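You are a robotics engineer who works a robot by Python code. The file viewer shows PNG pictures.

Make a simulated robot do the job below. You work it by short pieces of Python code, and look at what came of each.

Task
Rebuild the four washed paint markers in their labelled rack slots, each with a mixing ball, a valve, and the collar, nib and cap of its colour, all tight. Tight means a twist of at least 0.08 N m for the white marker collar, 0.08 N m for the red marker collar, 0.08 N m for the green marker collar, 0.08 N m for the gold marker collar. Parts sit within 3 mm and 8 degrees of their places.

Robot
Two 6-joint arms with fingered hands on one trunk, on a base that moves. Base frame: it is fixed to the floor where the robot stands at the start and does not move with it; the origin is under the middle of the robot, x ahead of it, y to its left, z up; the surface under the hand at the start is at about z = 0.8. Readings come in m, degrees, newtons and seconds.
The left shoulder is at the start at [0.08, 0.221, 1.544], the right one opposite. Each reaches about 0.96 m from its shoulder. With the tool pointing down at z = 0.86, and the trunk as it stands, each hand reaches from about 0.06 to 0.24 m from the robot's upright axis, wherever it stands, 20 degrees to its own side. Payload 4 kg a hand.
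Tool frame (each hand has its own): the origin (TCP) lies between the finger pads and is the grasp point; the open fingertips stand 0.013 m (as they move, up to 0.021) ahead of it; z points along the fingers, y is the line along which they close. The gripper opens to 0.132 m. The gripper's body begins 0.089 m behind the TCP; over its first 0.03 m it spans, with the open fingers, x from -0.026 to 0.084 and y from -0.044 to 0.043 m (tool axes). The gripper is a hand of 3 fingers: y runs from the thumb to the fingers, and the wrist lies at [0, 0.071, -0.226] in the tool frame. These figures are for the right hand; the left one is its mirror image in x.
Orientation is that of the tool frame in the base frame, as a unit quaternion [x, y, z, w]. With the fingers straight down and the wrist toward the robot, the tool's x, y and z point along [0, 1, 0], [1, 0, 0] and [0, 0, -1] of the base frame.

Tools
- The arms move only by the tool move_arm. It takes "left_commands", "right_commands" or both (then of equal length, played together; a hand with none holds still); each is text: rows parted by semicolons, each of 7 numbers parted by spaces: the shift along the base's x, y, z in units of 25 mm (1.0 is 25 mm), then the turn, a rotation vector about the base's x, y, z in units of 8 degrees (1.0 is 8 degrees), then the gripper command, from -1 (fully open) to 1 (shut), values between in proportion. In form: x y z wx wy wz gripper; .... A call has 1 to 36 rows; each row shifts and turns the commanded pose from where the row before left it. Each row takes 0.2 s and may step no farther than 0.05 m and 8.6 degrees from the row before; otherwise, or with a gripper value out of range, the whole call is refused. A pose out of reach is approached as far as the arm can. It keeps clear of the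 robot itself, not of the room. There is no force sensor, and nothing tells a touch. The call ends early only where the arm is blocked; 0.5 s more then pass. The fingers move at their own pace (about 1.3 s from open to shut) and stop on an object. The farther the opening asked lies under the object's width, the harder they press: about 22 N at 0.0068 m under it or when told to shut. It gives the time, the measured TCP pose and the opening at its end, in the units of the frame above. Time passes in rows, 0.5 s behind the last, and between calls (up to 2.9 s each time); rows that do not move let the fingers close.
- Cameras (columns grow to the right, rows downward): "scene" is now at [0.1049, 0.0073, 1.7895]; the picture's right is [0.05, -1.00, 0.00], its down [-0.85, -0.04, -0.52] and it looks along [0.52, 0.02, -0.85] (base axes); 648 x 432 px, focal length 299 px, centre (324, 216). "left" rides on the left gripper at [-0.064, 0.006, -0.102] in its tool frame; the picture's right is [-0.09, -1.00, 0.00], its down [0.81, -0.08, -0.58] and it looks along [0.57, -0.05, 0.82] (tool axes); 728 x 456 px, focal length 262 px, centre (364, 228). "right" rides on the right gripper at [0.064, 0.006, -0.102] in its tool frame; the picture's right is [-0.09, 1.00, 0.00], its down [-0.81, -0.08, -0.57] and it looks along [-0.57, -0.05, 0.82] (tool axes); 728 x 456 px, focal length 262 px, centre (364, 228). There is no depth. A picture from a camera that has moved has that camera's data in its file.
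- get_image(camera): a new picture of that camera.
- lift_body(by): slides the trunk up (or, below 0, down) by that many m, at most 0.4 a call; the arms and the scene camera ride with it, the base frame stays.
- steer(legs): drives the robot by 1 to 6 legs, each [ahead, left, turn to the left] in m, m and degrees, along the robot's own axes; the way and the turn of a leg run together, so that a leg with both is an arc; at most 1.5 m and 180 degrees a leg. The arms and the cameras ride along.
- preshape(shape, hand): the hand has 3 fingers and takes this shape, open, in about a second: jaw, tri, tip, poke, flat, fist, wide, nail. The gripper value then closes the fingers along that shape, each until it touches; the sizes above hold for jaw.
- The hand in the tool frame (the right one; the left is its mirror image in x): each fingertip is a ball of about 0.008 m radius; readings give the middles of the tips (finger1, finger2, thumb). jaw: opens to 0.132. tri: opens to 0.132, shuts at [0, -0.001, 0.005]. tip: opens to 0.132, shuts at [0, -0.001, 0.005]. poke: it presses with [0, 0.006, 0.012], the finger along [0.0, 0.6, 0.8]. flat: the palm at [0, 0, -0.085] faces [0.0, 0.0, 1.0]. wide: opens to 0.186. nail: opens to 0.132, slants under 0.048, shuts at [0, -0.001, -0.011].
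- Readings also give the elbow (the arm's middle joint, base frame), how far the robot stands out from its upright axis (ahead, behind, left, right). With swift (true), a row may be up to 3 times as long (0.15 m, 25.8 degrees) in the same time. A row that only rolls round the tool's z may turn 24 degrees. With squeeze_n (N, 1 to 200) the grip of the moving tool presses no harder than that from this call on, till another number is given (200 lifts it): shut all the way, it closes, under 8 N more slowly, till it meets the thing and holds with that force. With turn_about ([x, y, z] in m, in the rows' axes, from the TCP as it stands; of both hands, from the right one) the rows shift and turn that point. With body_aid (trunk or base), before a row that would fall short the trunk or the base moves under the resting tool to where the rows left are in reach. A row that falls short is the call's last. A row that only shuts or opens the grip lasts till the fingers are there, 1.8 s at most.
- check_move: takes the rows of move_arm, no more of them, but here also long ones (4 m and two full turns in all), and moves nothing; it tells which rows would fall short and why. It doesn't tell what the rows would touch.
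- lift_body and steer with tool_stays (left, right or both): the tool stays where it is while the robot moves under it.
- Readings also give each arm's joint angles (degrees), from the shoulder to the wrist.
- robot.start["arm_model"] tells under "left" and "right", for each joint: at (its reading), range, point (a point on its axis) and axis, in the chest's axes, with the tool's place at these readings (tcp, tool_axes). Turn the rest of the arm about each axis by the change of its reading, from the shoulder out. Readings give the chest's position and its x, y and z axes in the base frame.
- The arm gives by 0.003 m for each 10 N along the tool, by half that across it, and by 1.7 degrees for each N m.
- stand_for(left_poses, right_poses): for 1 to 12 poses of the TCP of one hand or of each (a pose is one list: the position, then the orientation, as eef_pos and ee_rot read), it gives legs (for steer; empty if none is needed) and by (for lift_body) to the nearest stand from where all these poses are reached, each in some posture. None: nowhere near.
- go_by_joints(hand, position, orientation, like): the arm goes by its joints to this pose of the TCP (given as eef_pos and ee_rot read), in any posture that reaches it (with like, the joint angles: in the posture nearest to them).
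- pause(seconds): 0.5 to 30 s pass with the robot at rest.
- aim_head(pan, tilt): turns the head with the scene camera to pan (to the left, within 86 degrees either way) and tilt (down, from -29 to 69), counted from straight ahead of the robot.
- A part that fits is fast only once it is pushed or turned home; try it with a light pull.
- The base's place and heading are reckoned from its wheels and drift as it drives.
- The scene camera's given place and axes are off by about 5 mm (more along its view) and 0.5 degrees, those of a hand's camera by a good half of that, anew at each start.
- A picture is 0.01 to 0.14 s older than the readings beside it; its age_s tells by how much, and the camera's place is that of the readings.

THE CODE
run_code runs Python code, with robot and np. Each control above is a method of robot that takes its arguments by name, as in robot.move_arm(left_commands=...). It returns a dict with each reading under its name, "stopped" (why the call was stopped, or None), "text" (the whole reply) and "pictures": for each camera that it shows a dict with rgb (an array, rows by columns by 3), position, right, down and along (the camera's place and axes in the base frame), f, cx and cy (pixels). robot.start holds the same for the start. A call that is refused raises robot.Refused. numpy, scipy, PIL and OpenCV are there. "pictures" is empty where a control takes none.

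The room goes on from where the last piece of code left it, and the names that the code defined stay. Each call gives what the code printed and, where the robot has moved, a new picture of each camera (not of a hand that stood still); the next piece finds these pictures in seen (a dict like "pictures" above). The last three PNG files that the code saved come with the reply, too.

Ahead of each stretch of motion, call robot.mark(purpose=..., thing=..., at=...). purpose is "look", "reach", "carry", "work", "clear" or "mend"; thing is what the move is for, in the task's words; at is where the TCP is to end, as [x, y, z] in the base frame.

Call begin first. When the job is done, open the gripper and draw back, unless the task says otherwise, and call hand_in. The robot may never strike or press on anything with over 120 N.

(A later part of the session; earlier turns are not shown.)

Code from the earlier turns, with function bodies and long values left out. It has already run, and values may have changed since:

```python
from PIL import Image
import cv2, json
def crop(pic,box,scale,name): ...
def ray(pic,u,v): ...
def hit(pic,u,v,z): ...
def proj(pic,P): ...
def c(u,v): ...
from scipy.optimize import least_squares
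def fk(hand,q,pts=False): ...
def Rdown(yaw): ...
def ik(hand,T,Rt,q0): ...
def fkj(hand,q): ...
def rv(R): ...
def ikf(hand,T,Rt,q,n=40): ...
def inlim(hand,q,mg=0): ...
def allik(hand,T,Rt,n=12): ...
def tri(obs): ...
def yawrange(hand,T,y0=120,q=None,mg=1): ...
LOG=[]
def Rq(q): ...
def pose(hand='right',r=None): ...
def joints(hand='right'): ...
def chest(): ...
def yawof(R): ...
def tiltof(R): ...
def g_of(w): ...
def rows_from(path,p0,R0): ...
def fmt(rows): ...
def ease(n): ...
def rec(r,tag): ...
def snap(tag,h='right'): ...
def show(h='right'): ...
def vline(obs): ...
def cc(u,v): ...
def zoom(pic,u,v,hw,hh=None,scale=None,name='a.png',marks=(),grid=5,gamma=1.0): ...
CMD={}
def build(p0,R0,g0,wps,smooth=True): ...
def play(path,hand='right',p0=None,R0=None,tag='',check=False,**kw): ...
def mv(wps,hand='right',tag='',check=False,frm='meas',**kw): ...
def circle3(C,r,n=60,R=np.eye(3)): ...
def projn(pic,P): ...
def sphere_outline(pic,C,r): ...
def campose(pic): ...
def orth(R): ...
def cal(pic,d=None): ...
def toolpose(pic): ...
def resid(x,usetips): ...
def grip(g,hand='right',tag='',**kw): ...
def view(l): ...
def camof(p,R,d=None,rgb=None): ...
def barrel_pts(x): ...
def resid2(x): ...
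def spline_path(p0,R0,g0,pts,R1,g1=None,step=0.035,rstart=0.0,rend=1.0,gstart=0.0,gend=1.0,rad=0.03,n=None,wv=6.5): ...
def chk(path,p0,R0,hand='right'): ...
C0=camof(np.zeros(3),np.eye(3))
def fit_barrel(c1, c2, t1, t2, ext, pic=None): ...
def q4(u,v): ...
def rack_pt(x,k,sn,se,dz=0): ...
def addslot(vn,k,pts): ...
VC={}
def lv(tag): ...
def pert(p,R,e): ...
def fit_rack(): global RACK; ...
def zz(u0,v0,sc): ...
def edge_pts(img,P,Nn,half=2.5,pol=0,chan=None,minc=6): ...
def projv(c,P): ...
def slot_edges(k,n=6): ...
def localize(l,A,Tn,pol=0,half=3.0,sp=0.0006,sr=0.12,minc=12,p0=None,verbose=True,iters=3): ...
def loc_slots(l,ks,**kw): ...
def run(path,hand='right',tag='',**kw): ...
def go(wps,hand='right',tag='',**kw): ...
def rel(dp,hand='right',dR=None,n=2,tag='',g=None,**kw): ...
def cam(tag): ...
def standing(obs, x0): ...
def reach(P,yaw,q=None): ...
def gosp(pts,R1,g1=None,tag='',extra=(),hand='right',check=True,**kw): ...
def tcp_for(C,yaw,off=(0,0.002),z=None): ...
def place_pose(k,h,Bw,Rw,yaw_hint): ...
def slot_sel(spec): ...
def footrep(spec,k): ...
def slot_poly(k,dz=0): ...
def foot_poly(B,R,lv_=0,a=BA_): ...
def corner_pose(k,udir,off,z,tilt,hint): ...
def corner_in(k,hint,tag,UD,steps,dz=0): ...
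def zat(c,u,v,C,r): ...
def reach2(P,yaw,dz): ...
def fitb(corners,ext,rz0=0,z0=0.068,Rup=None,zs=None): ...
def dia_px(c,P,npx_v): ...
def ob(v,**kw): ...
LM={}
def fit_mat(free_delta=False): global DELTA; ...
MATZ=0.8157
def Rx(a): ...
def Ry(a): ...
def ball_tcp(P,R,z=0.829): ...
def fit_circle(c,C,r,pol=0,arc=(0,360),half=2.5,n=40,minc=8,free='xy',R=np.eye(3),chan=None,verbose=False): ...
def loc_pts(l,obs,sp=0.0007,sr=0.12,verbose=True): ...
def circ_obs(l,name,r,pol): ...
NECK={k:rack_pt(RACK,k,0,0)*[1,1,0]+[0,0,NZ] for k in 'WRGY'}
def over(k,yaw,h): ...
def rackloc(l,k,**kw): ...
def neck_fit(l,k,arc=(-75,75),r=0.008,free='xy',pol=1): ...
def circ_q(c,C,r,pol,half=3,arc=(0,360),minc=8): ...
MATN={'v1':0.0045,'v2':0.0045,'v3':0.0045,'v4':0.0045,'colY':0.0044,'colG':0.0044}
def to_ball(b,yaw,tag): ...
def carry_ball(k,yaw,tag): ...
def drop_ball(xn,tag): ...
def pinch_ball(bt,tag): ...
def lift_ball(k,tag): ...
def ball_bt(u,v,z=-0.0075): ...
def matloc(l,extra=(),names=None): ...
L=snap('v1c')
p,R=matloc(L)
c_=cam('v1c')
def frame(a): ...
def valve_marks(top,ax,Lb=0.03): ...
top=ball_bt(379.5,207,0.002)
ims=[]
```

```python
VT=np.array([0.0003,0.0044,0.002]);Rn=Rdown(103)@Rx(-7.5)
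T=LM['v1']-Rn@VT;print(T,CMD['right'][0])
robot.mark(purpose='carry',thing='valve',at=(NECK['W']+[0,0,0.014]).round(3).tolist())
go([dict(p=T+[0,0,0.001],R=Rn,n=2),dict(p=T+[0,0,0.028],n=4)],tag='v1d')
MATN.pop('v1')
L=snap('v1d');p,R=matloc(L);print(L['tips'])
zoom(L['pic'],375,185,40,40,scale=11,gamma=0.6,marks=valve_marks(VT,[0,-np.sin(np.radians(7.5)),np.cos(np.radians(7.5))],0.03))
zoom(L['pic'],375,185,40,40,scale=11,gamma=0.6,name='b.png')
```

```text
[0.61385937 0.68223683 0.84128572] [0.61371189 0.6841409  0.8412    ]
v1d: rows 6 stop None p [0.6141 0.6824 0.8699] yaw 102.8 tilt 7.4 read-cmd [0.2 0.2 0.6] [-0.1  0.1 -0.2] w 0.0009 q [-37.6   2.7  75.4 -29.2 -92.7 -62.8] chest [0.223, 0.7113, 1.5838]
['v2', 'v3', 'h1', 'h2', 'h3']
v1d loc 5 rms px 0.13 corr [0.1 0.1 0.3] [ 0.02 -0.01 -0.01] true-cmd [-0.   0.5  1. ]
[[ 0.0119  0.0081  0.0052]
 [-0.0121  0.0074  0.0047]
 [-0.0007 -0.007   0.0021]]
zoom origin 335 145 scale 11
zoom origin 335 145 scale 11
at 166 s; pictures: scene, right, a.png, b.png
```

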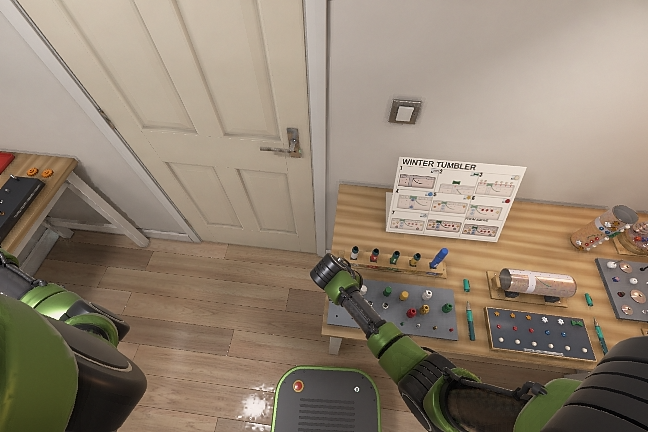

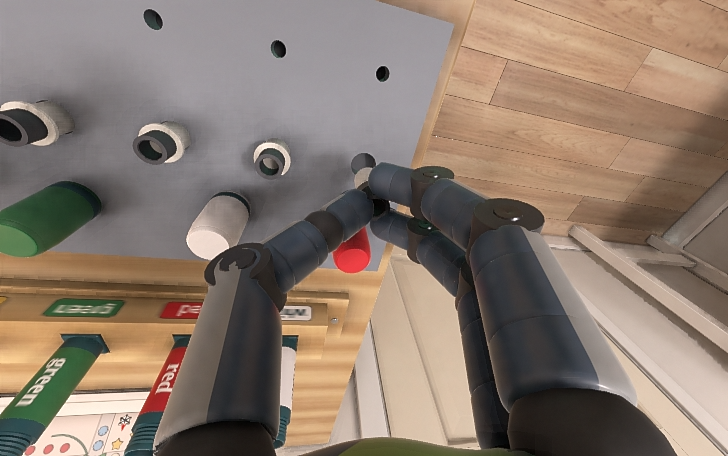

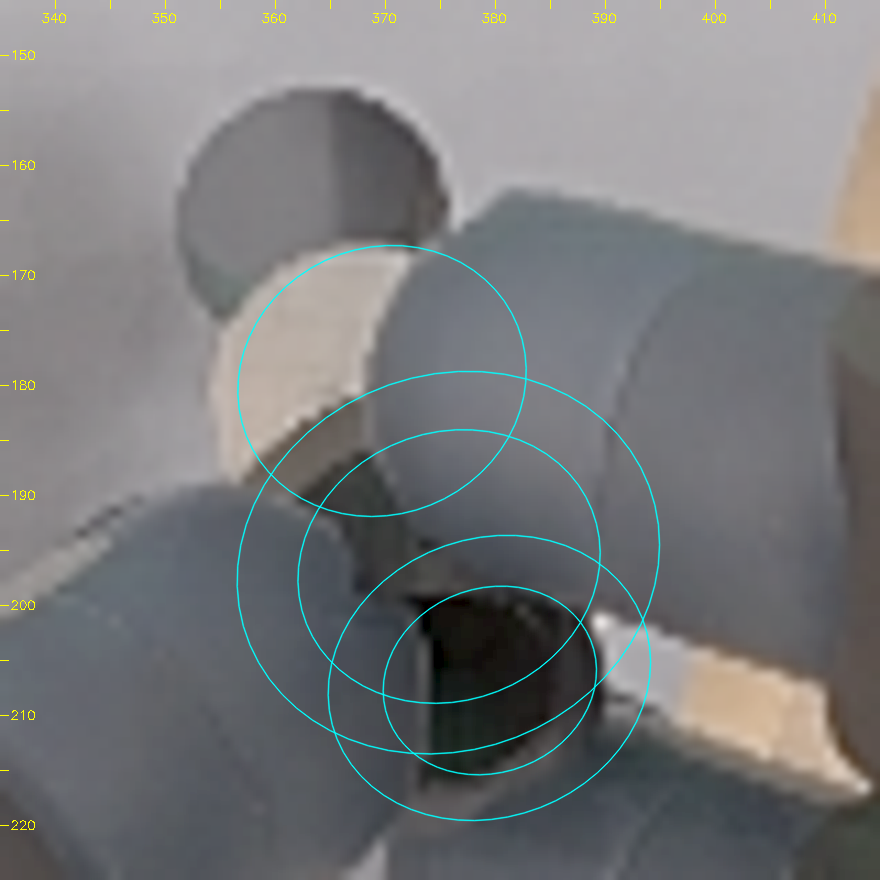

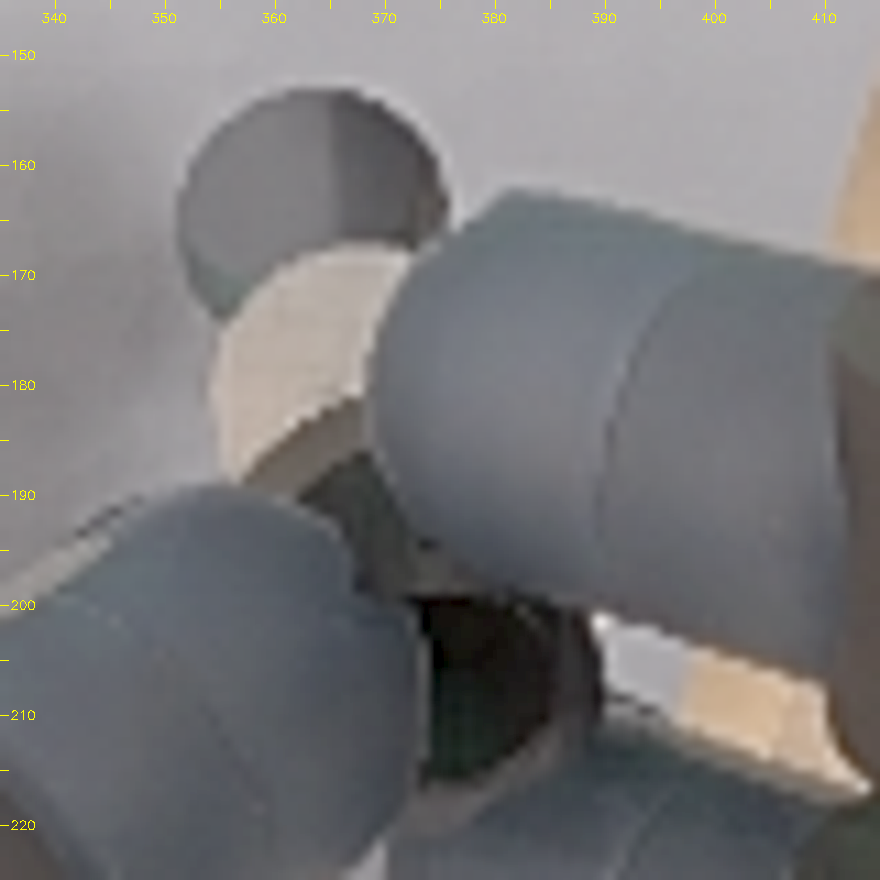

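```python
def axv(tx,ty): a=np.array([np.tan(np.radians(tx)),np.tan(np.radians(ty)),1.]);return a/np.linalg.norm(a)
def part_pts(x,r,s,t):
    F=frame(axv(x[3],x[4]));D=np.c_[np.cos(t),np.sin(t),0*t]@F.T
    return x[:3]+F[:,2]*s+D*r,D,F
def fit_part(rgb,x0,arcs,sig=(0.002,0.002,0.0005,3,5),half=2.5,minc=5,verbose=True):
    """x=(top xyz in tool, tilt x, tilt y); arcs: (r,s,t0,t1,pol)"""
    x=np.array(x0,float);x0=x.copy();sig=np.array(sig)
    for it in range(3):
        obs=[]
        for r,s,t0,t1,pol in arcs:
            t=np.radians(np.linspace(t0,t1,max(3,int(abs(t1-t0)/8)+1)));P,D,F=part_pts(x,r,s,t)
            U=projv(C0,P);Tn=projv(C0,P+1e-5*np.cross(F[:,2],D))-U;Tn/=np.linalg.norm(Tn,axis=1)[:,None];N=np.c_[Tn[:,1],-Tn[:,0]];N*=np.sign(((projv(C0,P+D*1e-4)-U)*N).sum(1))[:,None]
            off,st=edge_pts(rgb,U,N,half=half if it==0 else 1.5,pol=pol);ok=st>minc
            obs.append((r,s,t[ok],(U+N*off[:,None])[ok],N[ok]))
        def f(y): return np.concatenate([((projv(C0,part_pts(y,r,s,t)[0])-Q)*N).sum(1)/0.35 for r,s,t,Q,N in obs if len(t)]+[(y-x0)/sig])
        so=least_squares(f,x,x_scale=sig,loss='soft_l1');x=so.x
    if verbose: print('part top',(x[:3]*1000).round(1),'tilt',x[3:].round(1),'n',[len(o[2]) for o in obs],'rms',(0.35*np.sqrt(np.mean(so.fun[:-5]**2))).round(2))
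    return x
def part_marks(x,cs): 
    t=np.linspace(0,2*np.pi,49);return [projv(C0,part_pts(x,r,s,t)[0]) for r,s in cs]
def part_at(x,s): return x[:3]+axv(x[3],x[4])*s
for VL in (0.030,0.032):
    VARC=[(0.0073,VL,-85,0,0),(0.0094,0.0102,-62,-30,0),(0.0065,0.010,-58,-38,1),(0.0045,0,85,185,1)]
    xv=fit_part(L['pic']['rgb'],[0,0.003,0.0022,0,-6],VARC);print((part_at(xv,VL)*1000).round(1))
VCIR=[(0.0045,0),(0.0065,0),(0.0065,0.01),(0.0094,0.01),(0.0073,VL)]
c_=cam('v1d');H=np.array([*LM['v1'][:2],MATZ]);xh=fit_circle(c_,H,0.0077,pol=1,arc=(100,300),free='xyr',verbose=True)
zoom(L['pic'],372,185,40,40,scale=11,gamma=0.6,marks=part_marks(xv,VCIR)+[projv(c_,circle3(xh[:3],xh[3])),projv(c_,circle3(xh[:3]-[0,0,0.0077],xh[3]))])
```

```text
part top [-0.2  2.7  2.1] tilt [ 1.1 -6.6] n [11, 4, 2, 13] rms 0.42
[ 0.4 -0.8 31.9]
part top [0.  2.7 1.9] tilt [-1.  -6.5] n [11, 4, 2, 13] rms 0.45
[-0.5 -0.9 33.7]
circle [0.6129 0.6867 0.8157 0.0078] n 40 rms 0.12
zoom origin 332 145 scale 11
at 166 s; pictures: a.png
```

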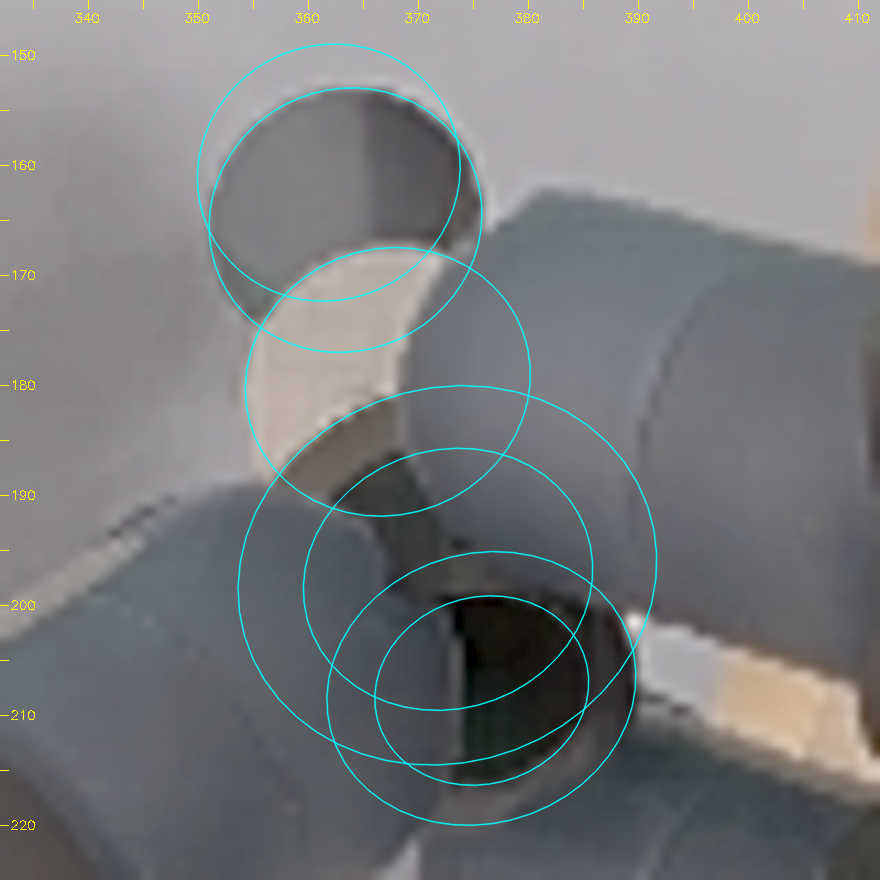

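```python
VL=0.031
VARC=[(0.0073,VL,-85,0,0),(0.0094,0.0102,-62,-30,0),(0.0065,0.010,-58,-38,1),(0.0045,0,85,185,1)]
VCIR=[(0.0045,0),(0.0065,0),(0.0065,0.01),(0.0094,0.01),(0.0073,VL)]
xv=fit_part(L['pic']['rgb'],xv,VARC)
def upright(x,yaw):
    a=axv(x[3],x[4]);w=np.cross(a,[0,0,1.]);s=np.linalg.norm(w)
    return Rdown(yaw)@(cv2.Rodrigues(w/s*np.arcsin(s))[0] if s>1e-9 else np.eye(3))
print(NECK)
NECK['W'][:2]=(NECK['W'][:2]+[0.7685,0.634])/2
def carry_part(x,s,k,yaw,h,thing,tag,zmid=None,top=None):
    Rt=upright(x,yaw);M=NECK[k].copy()
    if top is not None: M[2]=top
    T=M+[0,0,h]-Rt@part_at(x,s);p,R=CMD['right']
    robot.mark(purpose='carry',thing=thing,at=(T-[0,0,h]).round(3).tolist())
    zm=zmid or T[2]+0.014
    a=p.copy();a[2]=max(p[2]+0.02,zm-0.03);mid=(p+T)/2;mid[2]=zm
    gosp([a,mid,T+[0,0,0.012],T],Rt,tag=tag,step=0.022,rstart=0.15,rend=0.85,rad=0.03)
    l=snap(tag);print(l['tips']);rackloc(l,k);return l
L=carry_part(xv,VL,'W',105,0.007,'valve','v1e')
xv=fit_part(L['pic']['rgb'],xv,VARC);xn=neck_fit(L,'W',arc=(-10,80))
c_=cam('v1e');zoom(c_,372,185,40,40,scale=11,gamma=0.6,marks=part_marks(xv,VCIR[-1:])+[projv(c_,circle3(xn[:3],0.008)),projv(c_,circle3(xn[:3],0.0092))])
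p,R=VC['v1e'];print('foot-mouth',((p+R@part_at(xv,VL)-xn[:3])*1000).round(1),(R@axv(*xv[3:])).round(3))
```

```text
part top [0.1 2.7 1.8] tilt [-0.1 -6.5] n [11, 4, 2, 13] rms 0.43
{'W': array([0.7691119 , 0.63480502, 0.9045    ]), 'R': array([0.7638695 , 0.56505063, 0.9045    ]), 'G': array([0.75862711, 0.49529623, 0.9045    ]), 'Y': array([0.75338471, 0.42554183, 0.9045    ])}
v1e: rows 11 stop None p [0.77   0.6325 0.9446] yaw 104.7 tilt 6.7 read-cmd [0.4 0.8 0.6] [ 0.2  0.2 -0.3] w 0.0004 q [-22.2  18.5  67.5 -32.9 -90.7 -81.6] chest [0.2231, 0.7098, 1.584]
[[ 0.0119  0.0081  0.0052]
 [-0.0121  0.0074  0.0047]
 [-0.0002 -0.0073  0.0025]]
v1e loc n 22 of 24 rms px 0.78 corr mm [-0.1 -0.2 -0.6] [ 0.    0.01 -0.02]
part top [0.1 2.  2. ] tilt [-0.2 -4.6] n [11, 4, 3, 13] rms 0.41
circle [0.7691 0.6339 0.9045 0.008 ] n 38 rms 0.54
zoom origin 332 145 scale 11
foot-mouth [0.4 1.7 6.3] [-0.009  0.036 -0.999]
at 169 s; pictures: scene, right, a.png
```

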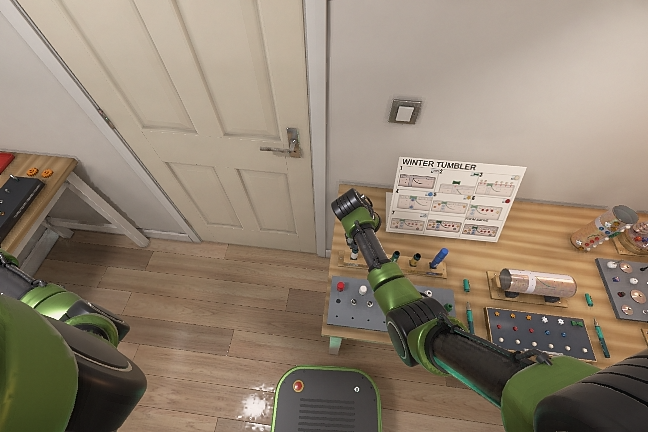

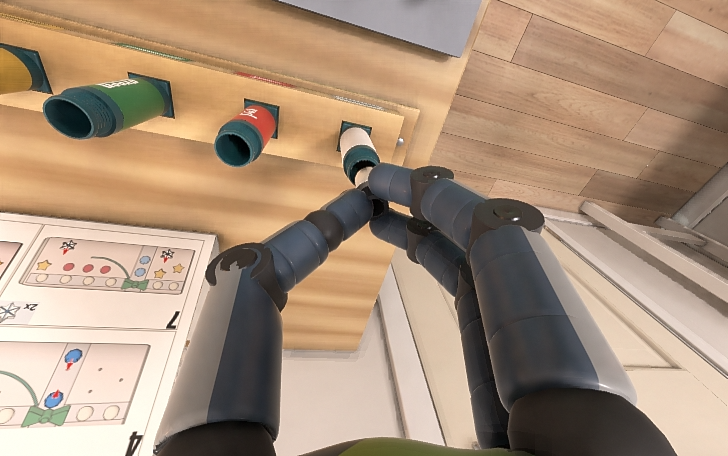

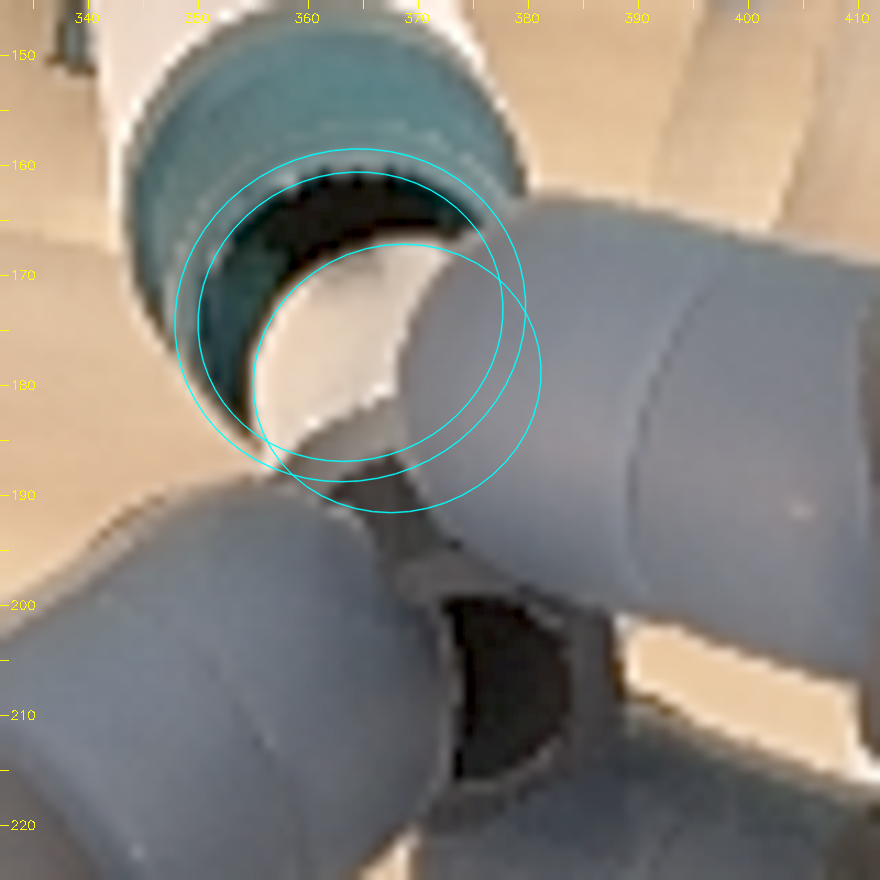

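```python
def align(x,s,M,h,tag,yaw=None,n=2,lt=None):
    """move so that the part's point s comes h over M, part upright; relative to the last vision pose"""
    pv,Rv=VC[lt or L['tag']];pc,Rc=CMD['right']
    Rt=upright(x,yawof(Rv) if yaw is None else yaw);T=np.array(M[:3])+[0,0,h]-Rt@part_at(x,s)
    dR=Rt@Rv.T;print('shift',((T-pv)*1000).round(1),'turn',np.degrees(rv(dR)).round(1))
    return go([dict(p=pc+(T-pv),R=dR@Rc,n=n)],tag=tag)
def vlook(tag,k):
    global L,xv,xn
    L=snap(tag);rackloc(L,k);xv=fit_part(L['pic']['rgb'],xv,VARC)
    c_=cam(tag);zoom(c_,372,185,40,40,scale=11,gamma=0.6,marks=part_marks(xv,VCIR[-1:])+[projv(c_,circle3(xn[:3],0.008)),projv(c_,circle3(xn[:3],0.0092))])
    p,R=VC[tag];print('foot-mouth',((p+R@part_at(xv,VL)-xn[:3])*1000).round(1),(R@axv(*xv[3:])).round(3),'true-cmd',((p-CMD['right'][0])*1000).round(1))
xn[:2]=[0.7689,0.6340]
align(xv,VL,xn,0.0012,'v1f');vlook('v1f','W')
```

```text
shift [-1.  -0.4 -5. ] turn [-2.1 -0.5 -0. ]
v1f: rows 2 stop None p [0.77   0.6323 0.9397] yaw 104.7 tilt 4.6 read-cmd [1.4 1.1 0.8] [ 0.2  0.  -0.3] w 0.0004 q [-23.1  18.7  65.9 -34.9 -90.5 -80. ] chest [0.2231, 0.7099, 1.584]
v1f loc n 19 of 24 rms px 0.57 corr mm [-0.2 -0.2 -0.1] [-0.01  0.01 -0.01]
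part top [0.  2.  2.1] tilt [-0.2 -4.5] n [11, 4, 2, 13] rms 0.43
zoom origin 332 145 scale 11
foot-mouth [-0.2 -0.1  2.1] [ 0.001 -0.    -1.   ] true-cmd [0.6 0.6 0.6]
at 169 s; pictures: scene, right, a.png
```

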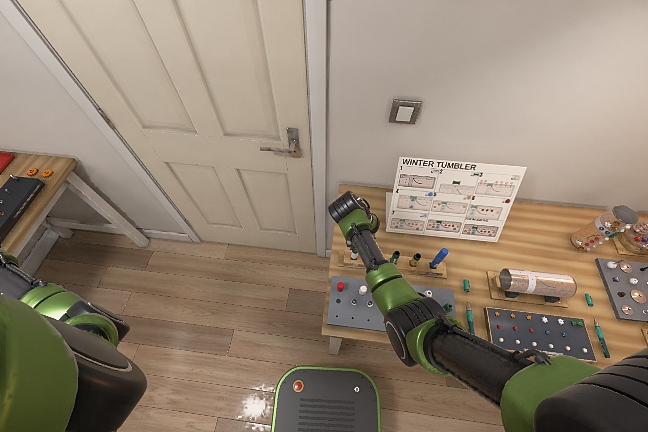

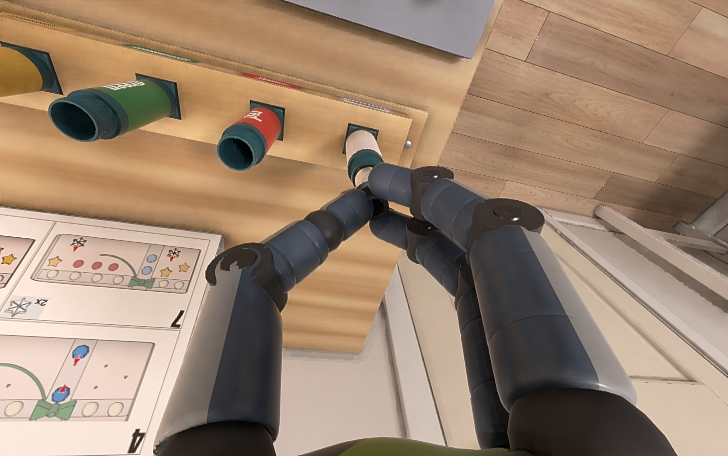

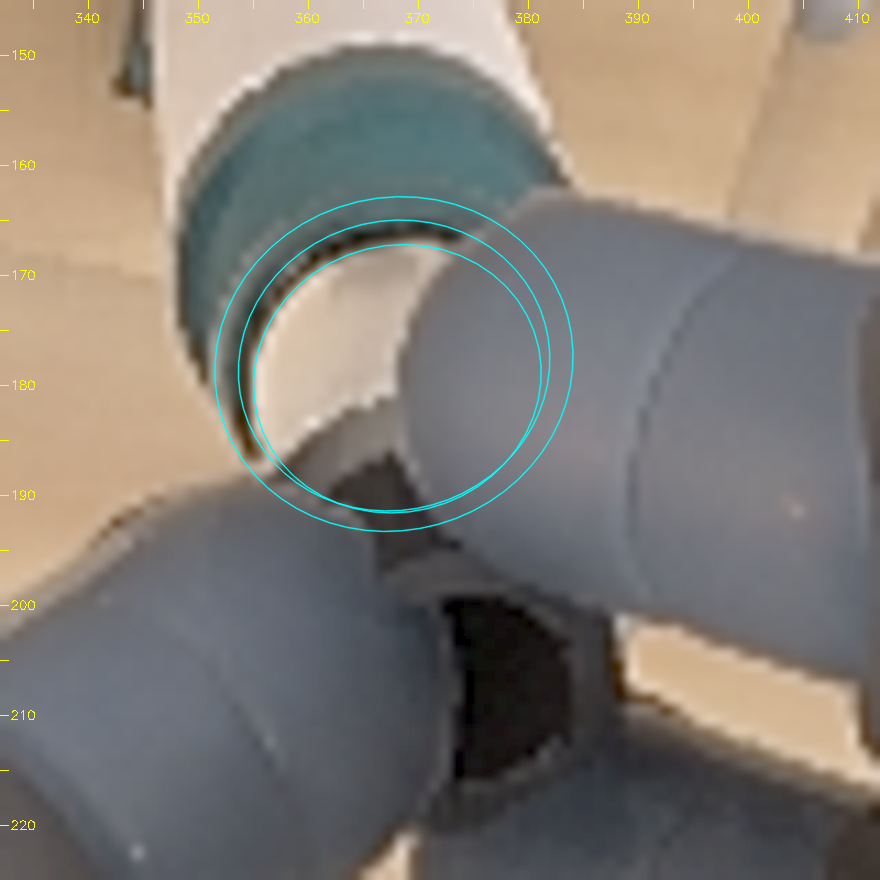

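```python
robot.mark(purpose='work',thing='valve',at=[0.77,0.632,0.917])
rel([0.0002,0.0001,-0.006],n=2,tag='v1g');vlook('v1g','W')
```

```text
v1g: rows 2 stop None p [0.7689 0.6327 0.9341] yaw 104.7 tilt 4.5 read-cmd [0.1 1.4 1.2] [ 0.1 -0.1 -0.3] w 0.0004 q [-23.2  19.   64.5 -35.  -89.6 -79.3] chest [0.2231, 0.7099, 1.584]
v1g loc n 20 of 24 rms px 0.75 corr mm [-0.3 -0.2 -0.5] [ 0.    0.01 -0.01]
part top [-0.1  2.1  2.3] tilt [-0.3 -4.7] n [11, 4, 3, 13] rms 0.5
zoom origin 332 145 scale 11
foot-mouth [ 0.1  0.6 -4. ] [ 0.004 -0.003 -1.   ] true-cmd [0.5 1.2 0.7]
at 170 s; pictures: scene, right, a.png
```

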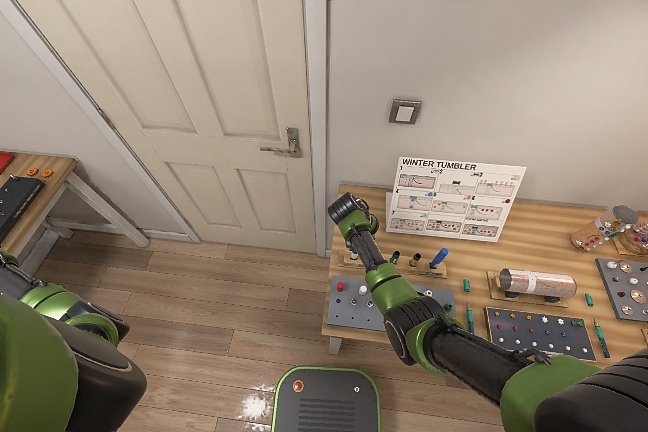

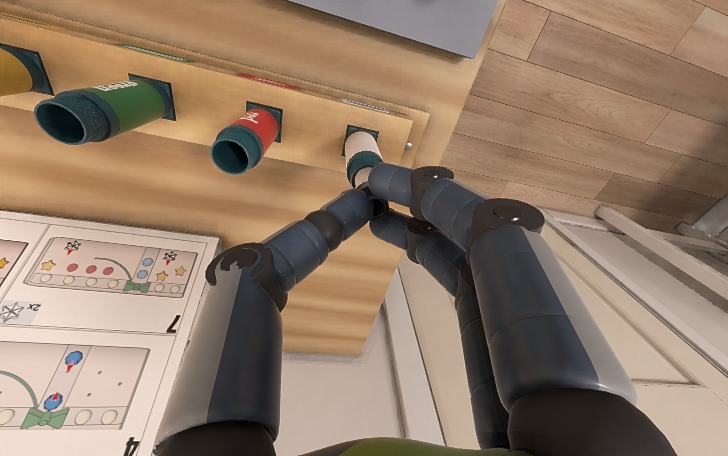

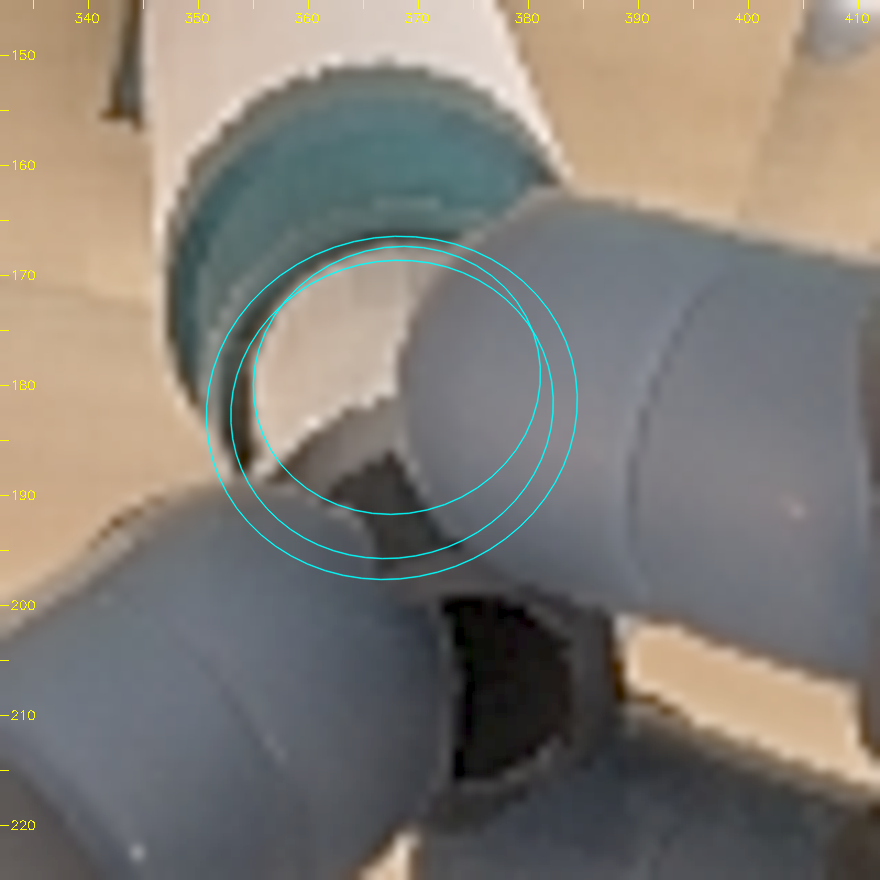

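```python
ims=[]
for t in ('v1e','v1f','v1g'):
    c_=cam(t);l=[l for l in LOG if l['tag']==t][-1]
    a0_=np.degrees(np.arctan2(*(c_['position']-NECK['W'])[1::-1]))
    print(t,VC[t][0].round(4))
    fit_circle(c_,[0.7689,0.634,0.8885],0.011,pol=1,arc=(a0_-50,a0_+70),free='xy',half=4,verbose=True,minc=10)
    ims.append(zoom(c_,366,165,28,48,scale=9,gamma=0.7,name=None,marks=[projv(c_,circle3([0.7689,0.634,0.8885],0.011))]))
Image.fromarray(np.hstack(ims)).save('a.png')
```

```text
v1e [0.7705 0.6323 0.9436]
circle [0.7682 0.6338 0.8885 0.011 ] n 40 rms 0.17
zoom origin 338 117 scale 9
v1f [0.7692 0.6318 0.9395]
circle [0.7682 0.6342 0.8885 0.011 ] n 40 rms 0.18
zoom origin 338 117 scale 9
v1g [0.7694 0.6325 0.9336]
circle [0.7676 0.634  0.8885 0.011 ] n 40 rms 0.19
zoom origin 338 117 scale 9
at 170 s; pictures: a.png
```

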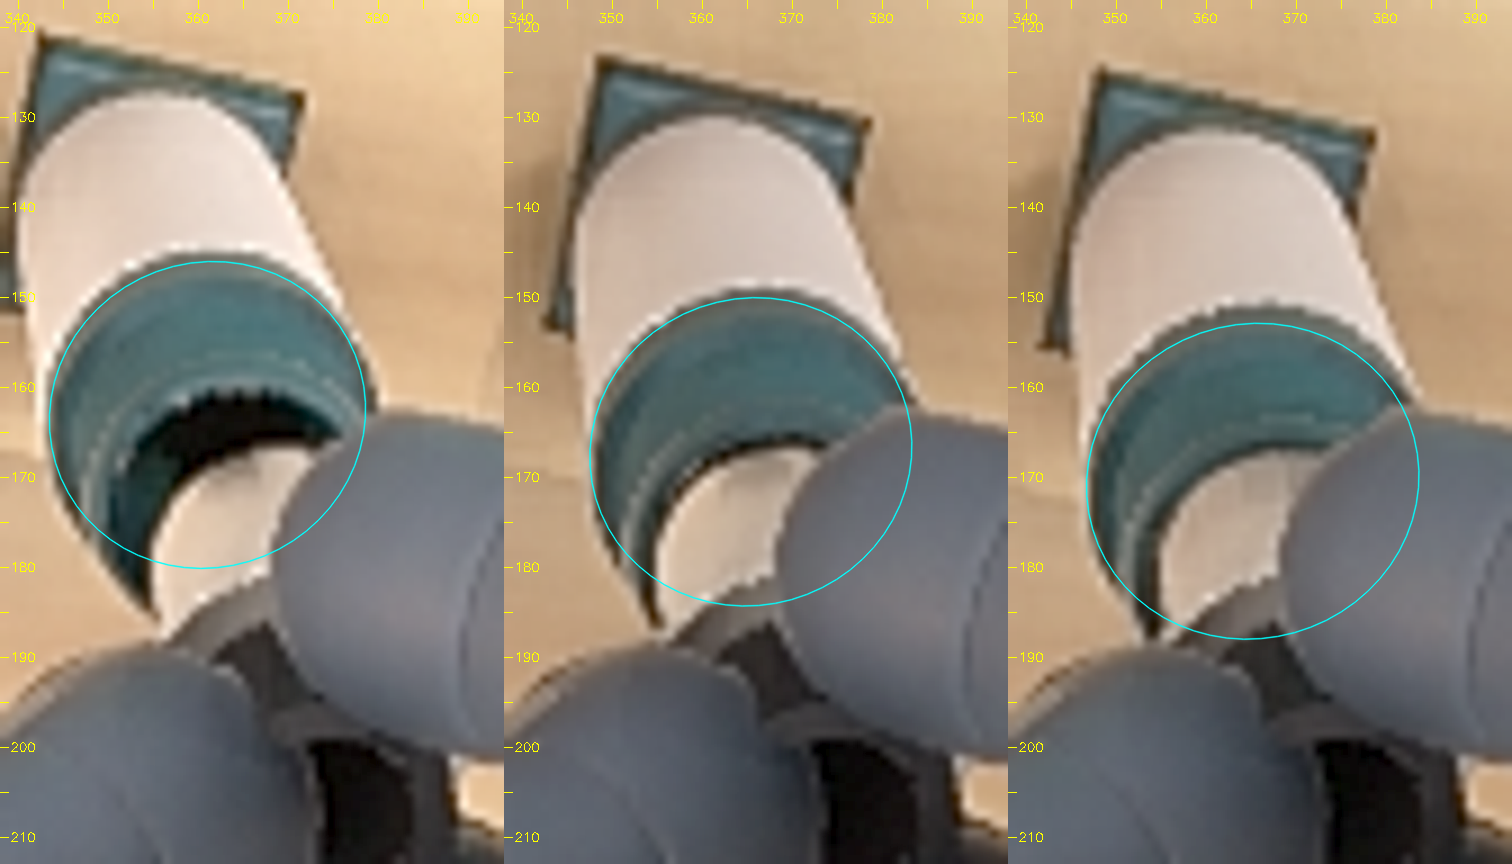

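```python
rel([0.0006,-0.0006,-0.011],n=3,tag='v1h');vlook('v1h','W')
c_=cam('v1h');a0_=np.degrees(np.arctan2(*(c_['position']-NECK['W'])[1::-1]))
fit_circle(c_,[0.7689,0.634,0.8885],0.011,pol=1,arc=(a0_-50,a0_+70),free='xy',half=4,verbose=True,minc=10)
```

```text
v1h: rows 3 stop None p [0.771  0.6305 0.9229] yaw 104.7 tilt 4.5 read-cmd [ 1.6 -0.2  1. ] [ 0.1 -0.  -0.3] w 0.0004 q [-23.   19.4  62.1 -35.  -87.8 -78.4] chest [0.2231, 0.7098, 1.584]
v1h loc n 22 of 24 rms px 0.74 corr mm [-1.2 -0.4 -0.1] [-0.03  0.03  0.01]
part top [0.6 2.  1.7] tilt [-4.3 -1.5] n [7, 2, 3, 13] rms 0.54
zoom origin 332 145 scale 11
foot-mouth [  1.4   0.2 -14.2] [ 0.057  0.069 -0.996] true-cmd [ 0.2 -0.6  0.8]
circle [0.7673 0.6322 0.8885 0.011 ] n 40 rms 0.25
at 171 s; pictures: scene, right, a.png
```

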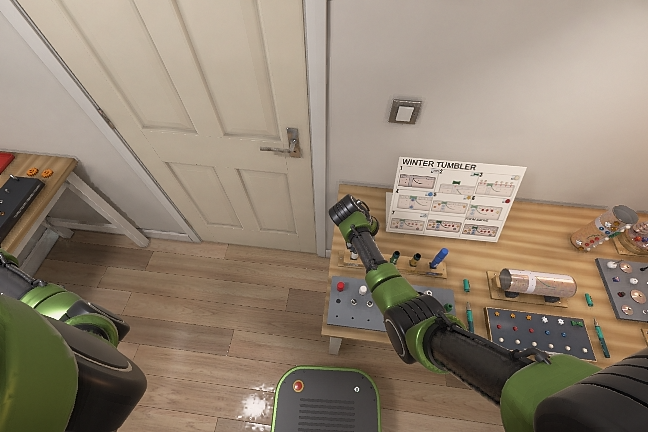

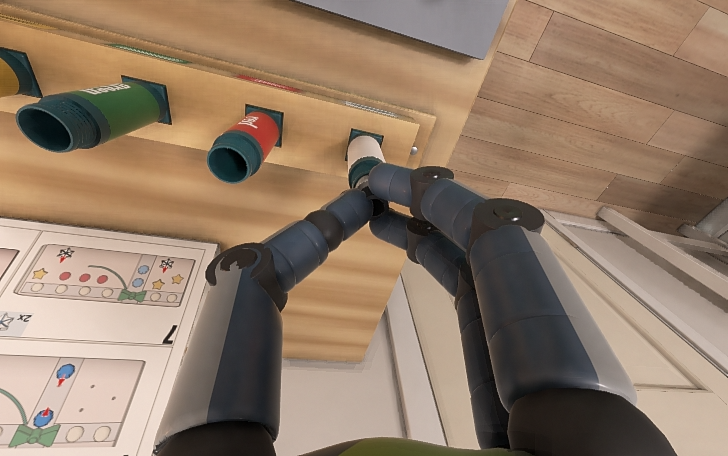

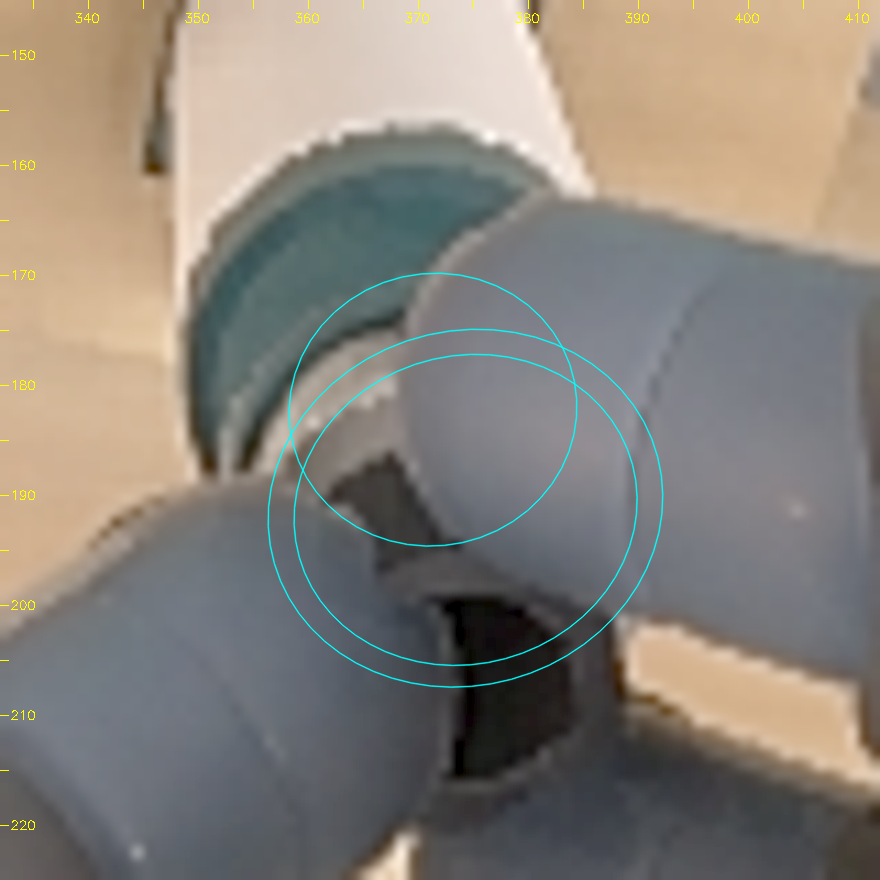

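```python
def shoulder(tag,k,verbose=True):
    c_=cam(tag);a0_=np.degrees(np.arctan2(*(c_['position']-NECK[k])[1::-1]))
    x=fit_circle(c_,[*NECK[k][:2],0.887],0.011,pol=0,arc=(a0_-50,a0_+70),free='xy',half=4,minc=10)
    if verbose and x is not None: print('shoulder off',((x[:2]-NECK[k][:2])*1000).round(1))
    return x
def plook(tag,k,w=40):
    global L
    L=snap(tag);p,R=rackloc(L,k);print('tcp',p.round(4),'true-cmd',((p-CMD['right'][0])*1000).round(1),(L['tips']*1000).round(1).tolist());shoulder(tag,k)
    zoom(L['pic'],372,180,w,w,scale=440//w,gamma=0.6)
rel([0.0006,0.0012,-0.008],n=3,tag='v1i');plook('v1i','W')
```

```text
v1i: rows 3 stop None p [0.7702 0.6322 0.9168] yaw 104.6 tilt 4.6 read-cmd [0.2 0.3 2.9] [ 0.3 -0.1 -0.4] w 0.0005 q [-23.1  20.1  60.  -35.  -86.6 -77.4] chest [0.2221, 0.7112, 1.5832]
v1i loc n 20 of 24 rms px 0.69 corr mm [-0.2 -0.3 -0.4] [-0.01  0.01 -0.01]
tcp [0.7709 0.6321 0.9172] true-cmd [0.8 0.2 3.3] [[11.9, 8.1, 5.2], [-12.1, 7.4, 4.7], [-0.2, -7.3, 2.5]]
shoulder off [-0.1 -0.3]
zoom origin 332 140 scale 11
at 172 s; pictures: scene, right, a.png
```

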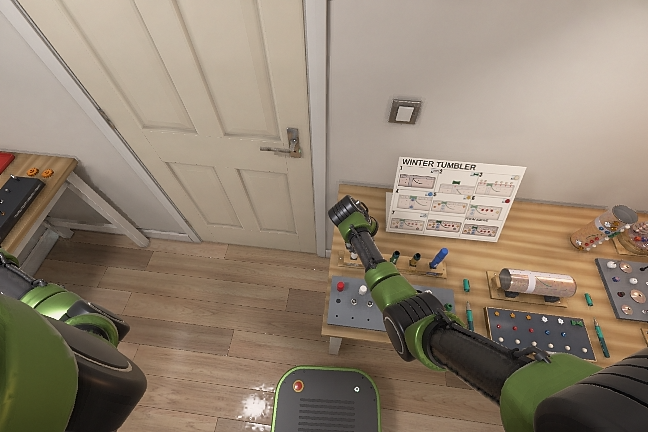

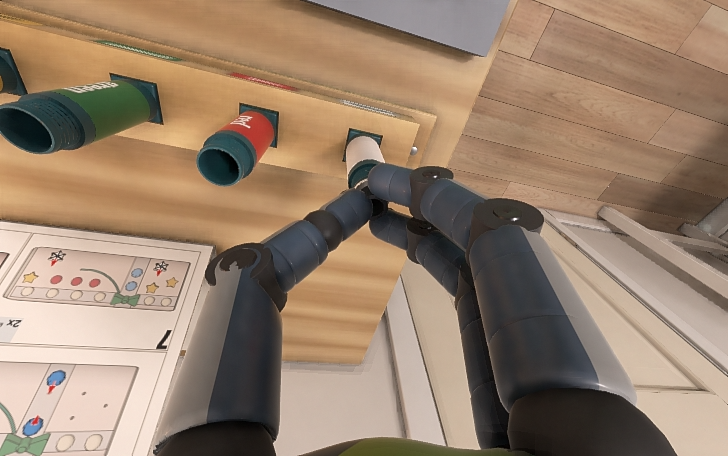

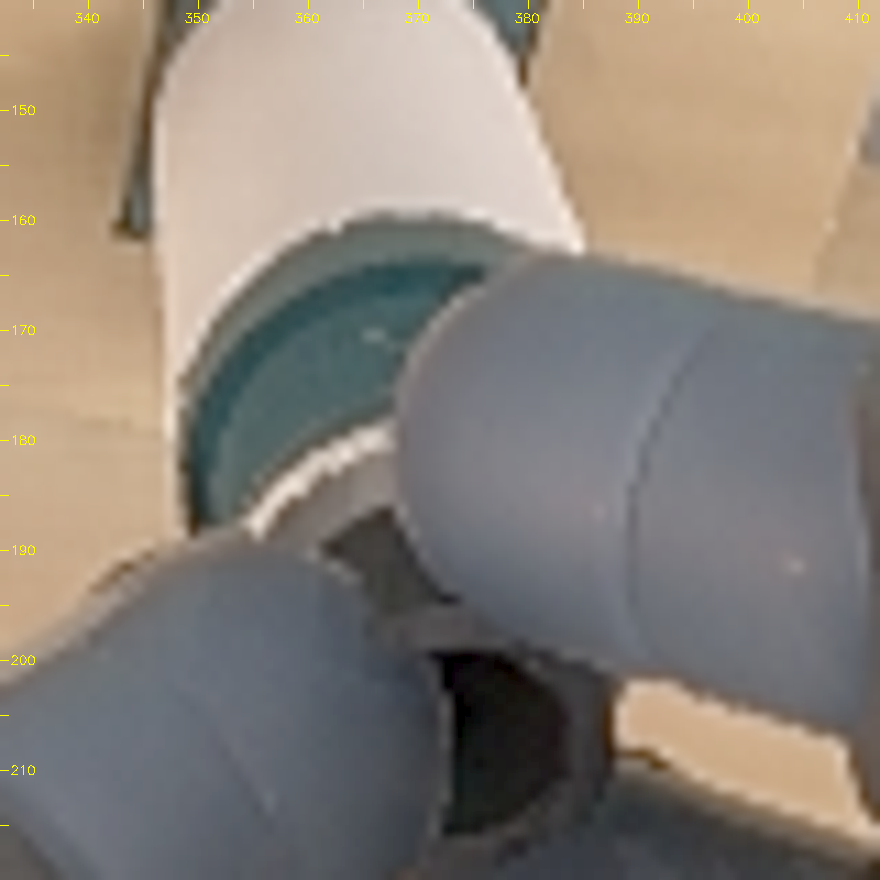

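```python
rel([0.0,0.0,-0.004],n=2,tag='v1j');plook('v1j','W')
```

```text
v1j: rows 2 stop None p [0.7704 0.6326 0.9165] yaw 104.6 tilt 4.6 read-cmd [0.4 0.7 6.6] [ 0.3 -0.2 -0.4] w 0.0006 q [-23.   20.3  59.5 -34.9 -86.4 -77.3] chest [0.2204, 0.7106, 1.5838]
v1j loc n 22 of 24 rms px 0.67 corr mm [-0.3 -0.5 -0.1] [-0.02  0.01 -0.03]
tcp [0.7709 0.6323 0.9172] true-cmd [0.9 0.4 7.3] [[11.9, 8.1, 5.2], [-11.9, 5.6, 5.1], [0.3, -7.4, 2.3]]
shoulder off [ 0.1 -0.7]
zoom origin 332 140 scale 11
at 174 s; pictures: scene, a.png
```

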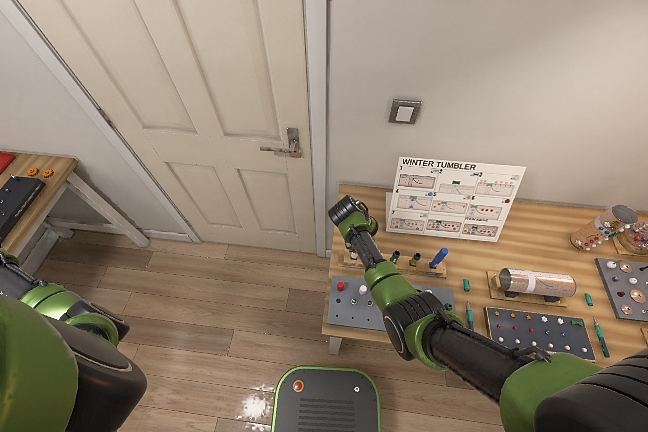

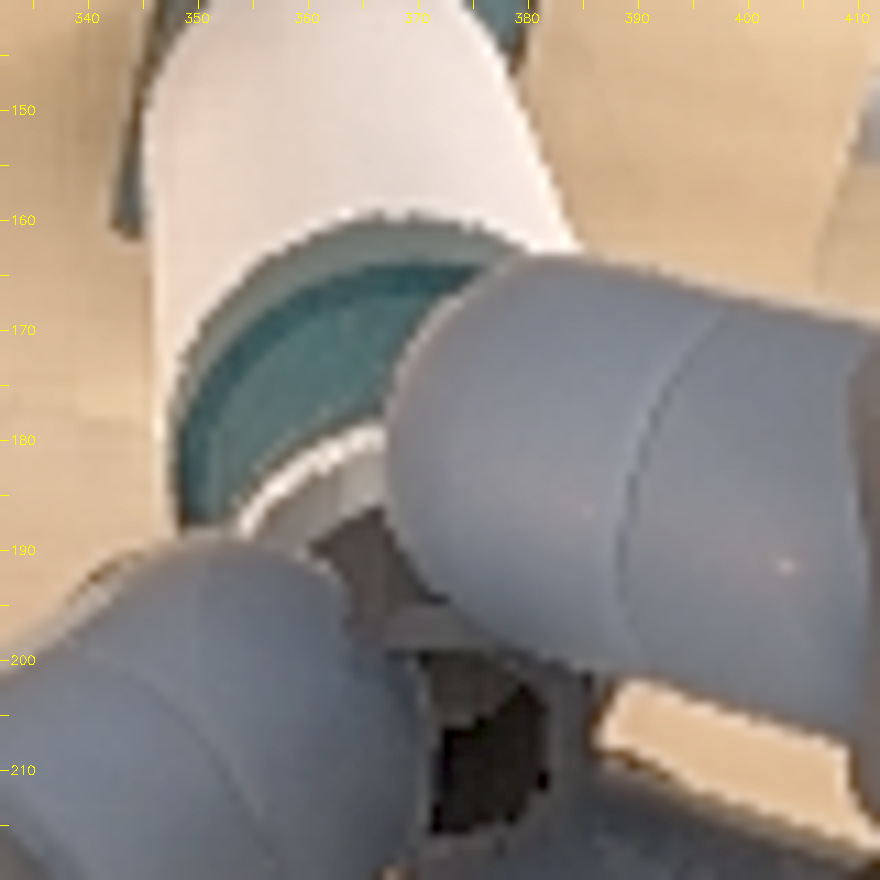

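```python
p,R=CMD['right']
go([dict(p=[p[0]+0.0003,p[1]+0.0003,0.9208],n=3)],tag='v1k');plook('v1k','W')
a=zoom(L['pic'],366,165,28,48,scale=9,gamma=0.7,name=None);b=zoom([l for l in LOG if l['tag']=='v1j'][-1]['pic'],366,165,28,48,scale=9,gamma=0.7,name=None)
Image.fromarray(np.hstack([b,a])).save('a.png')
```

```text
v1k: rows 3 stop None p [0.7711 0.6314 0.9213] yaw 104.6 tilt 4.5 read-cmd [ 0.8 -0.8  0.5] [ 0.1  0.1 -0.4] w 0.0005 q [-23.1  19.9  61.  -35.  -87.4 -77.9] chest [0.2238, 0.7097, 1.5848]
v1k loc n 22 of 24 rms px 0.72 corr mm [-0.3  0.1 -0. ] [-0.    0.02  0.01]
tcp [0.7708 0.6321 0.9211] true-cmd [ 0.4 -0.2  0.3] [[11.9, 8.1, 5.2], [-11.9, 5.6, 5.1], [0.3, -7.4, 2.3]]
shoulder off [ 0.2 -0.7]
zoom origin 332 140 scale 11
zoom origin 338 117 scale 9
zoom origin 338 117 scale 9
at 176 s; pictures: scene, right, a.png
```

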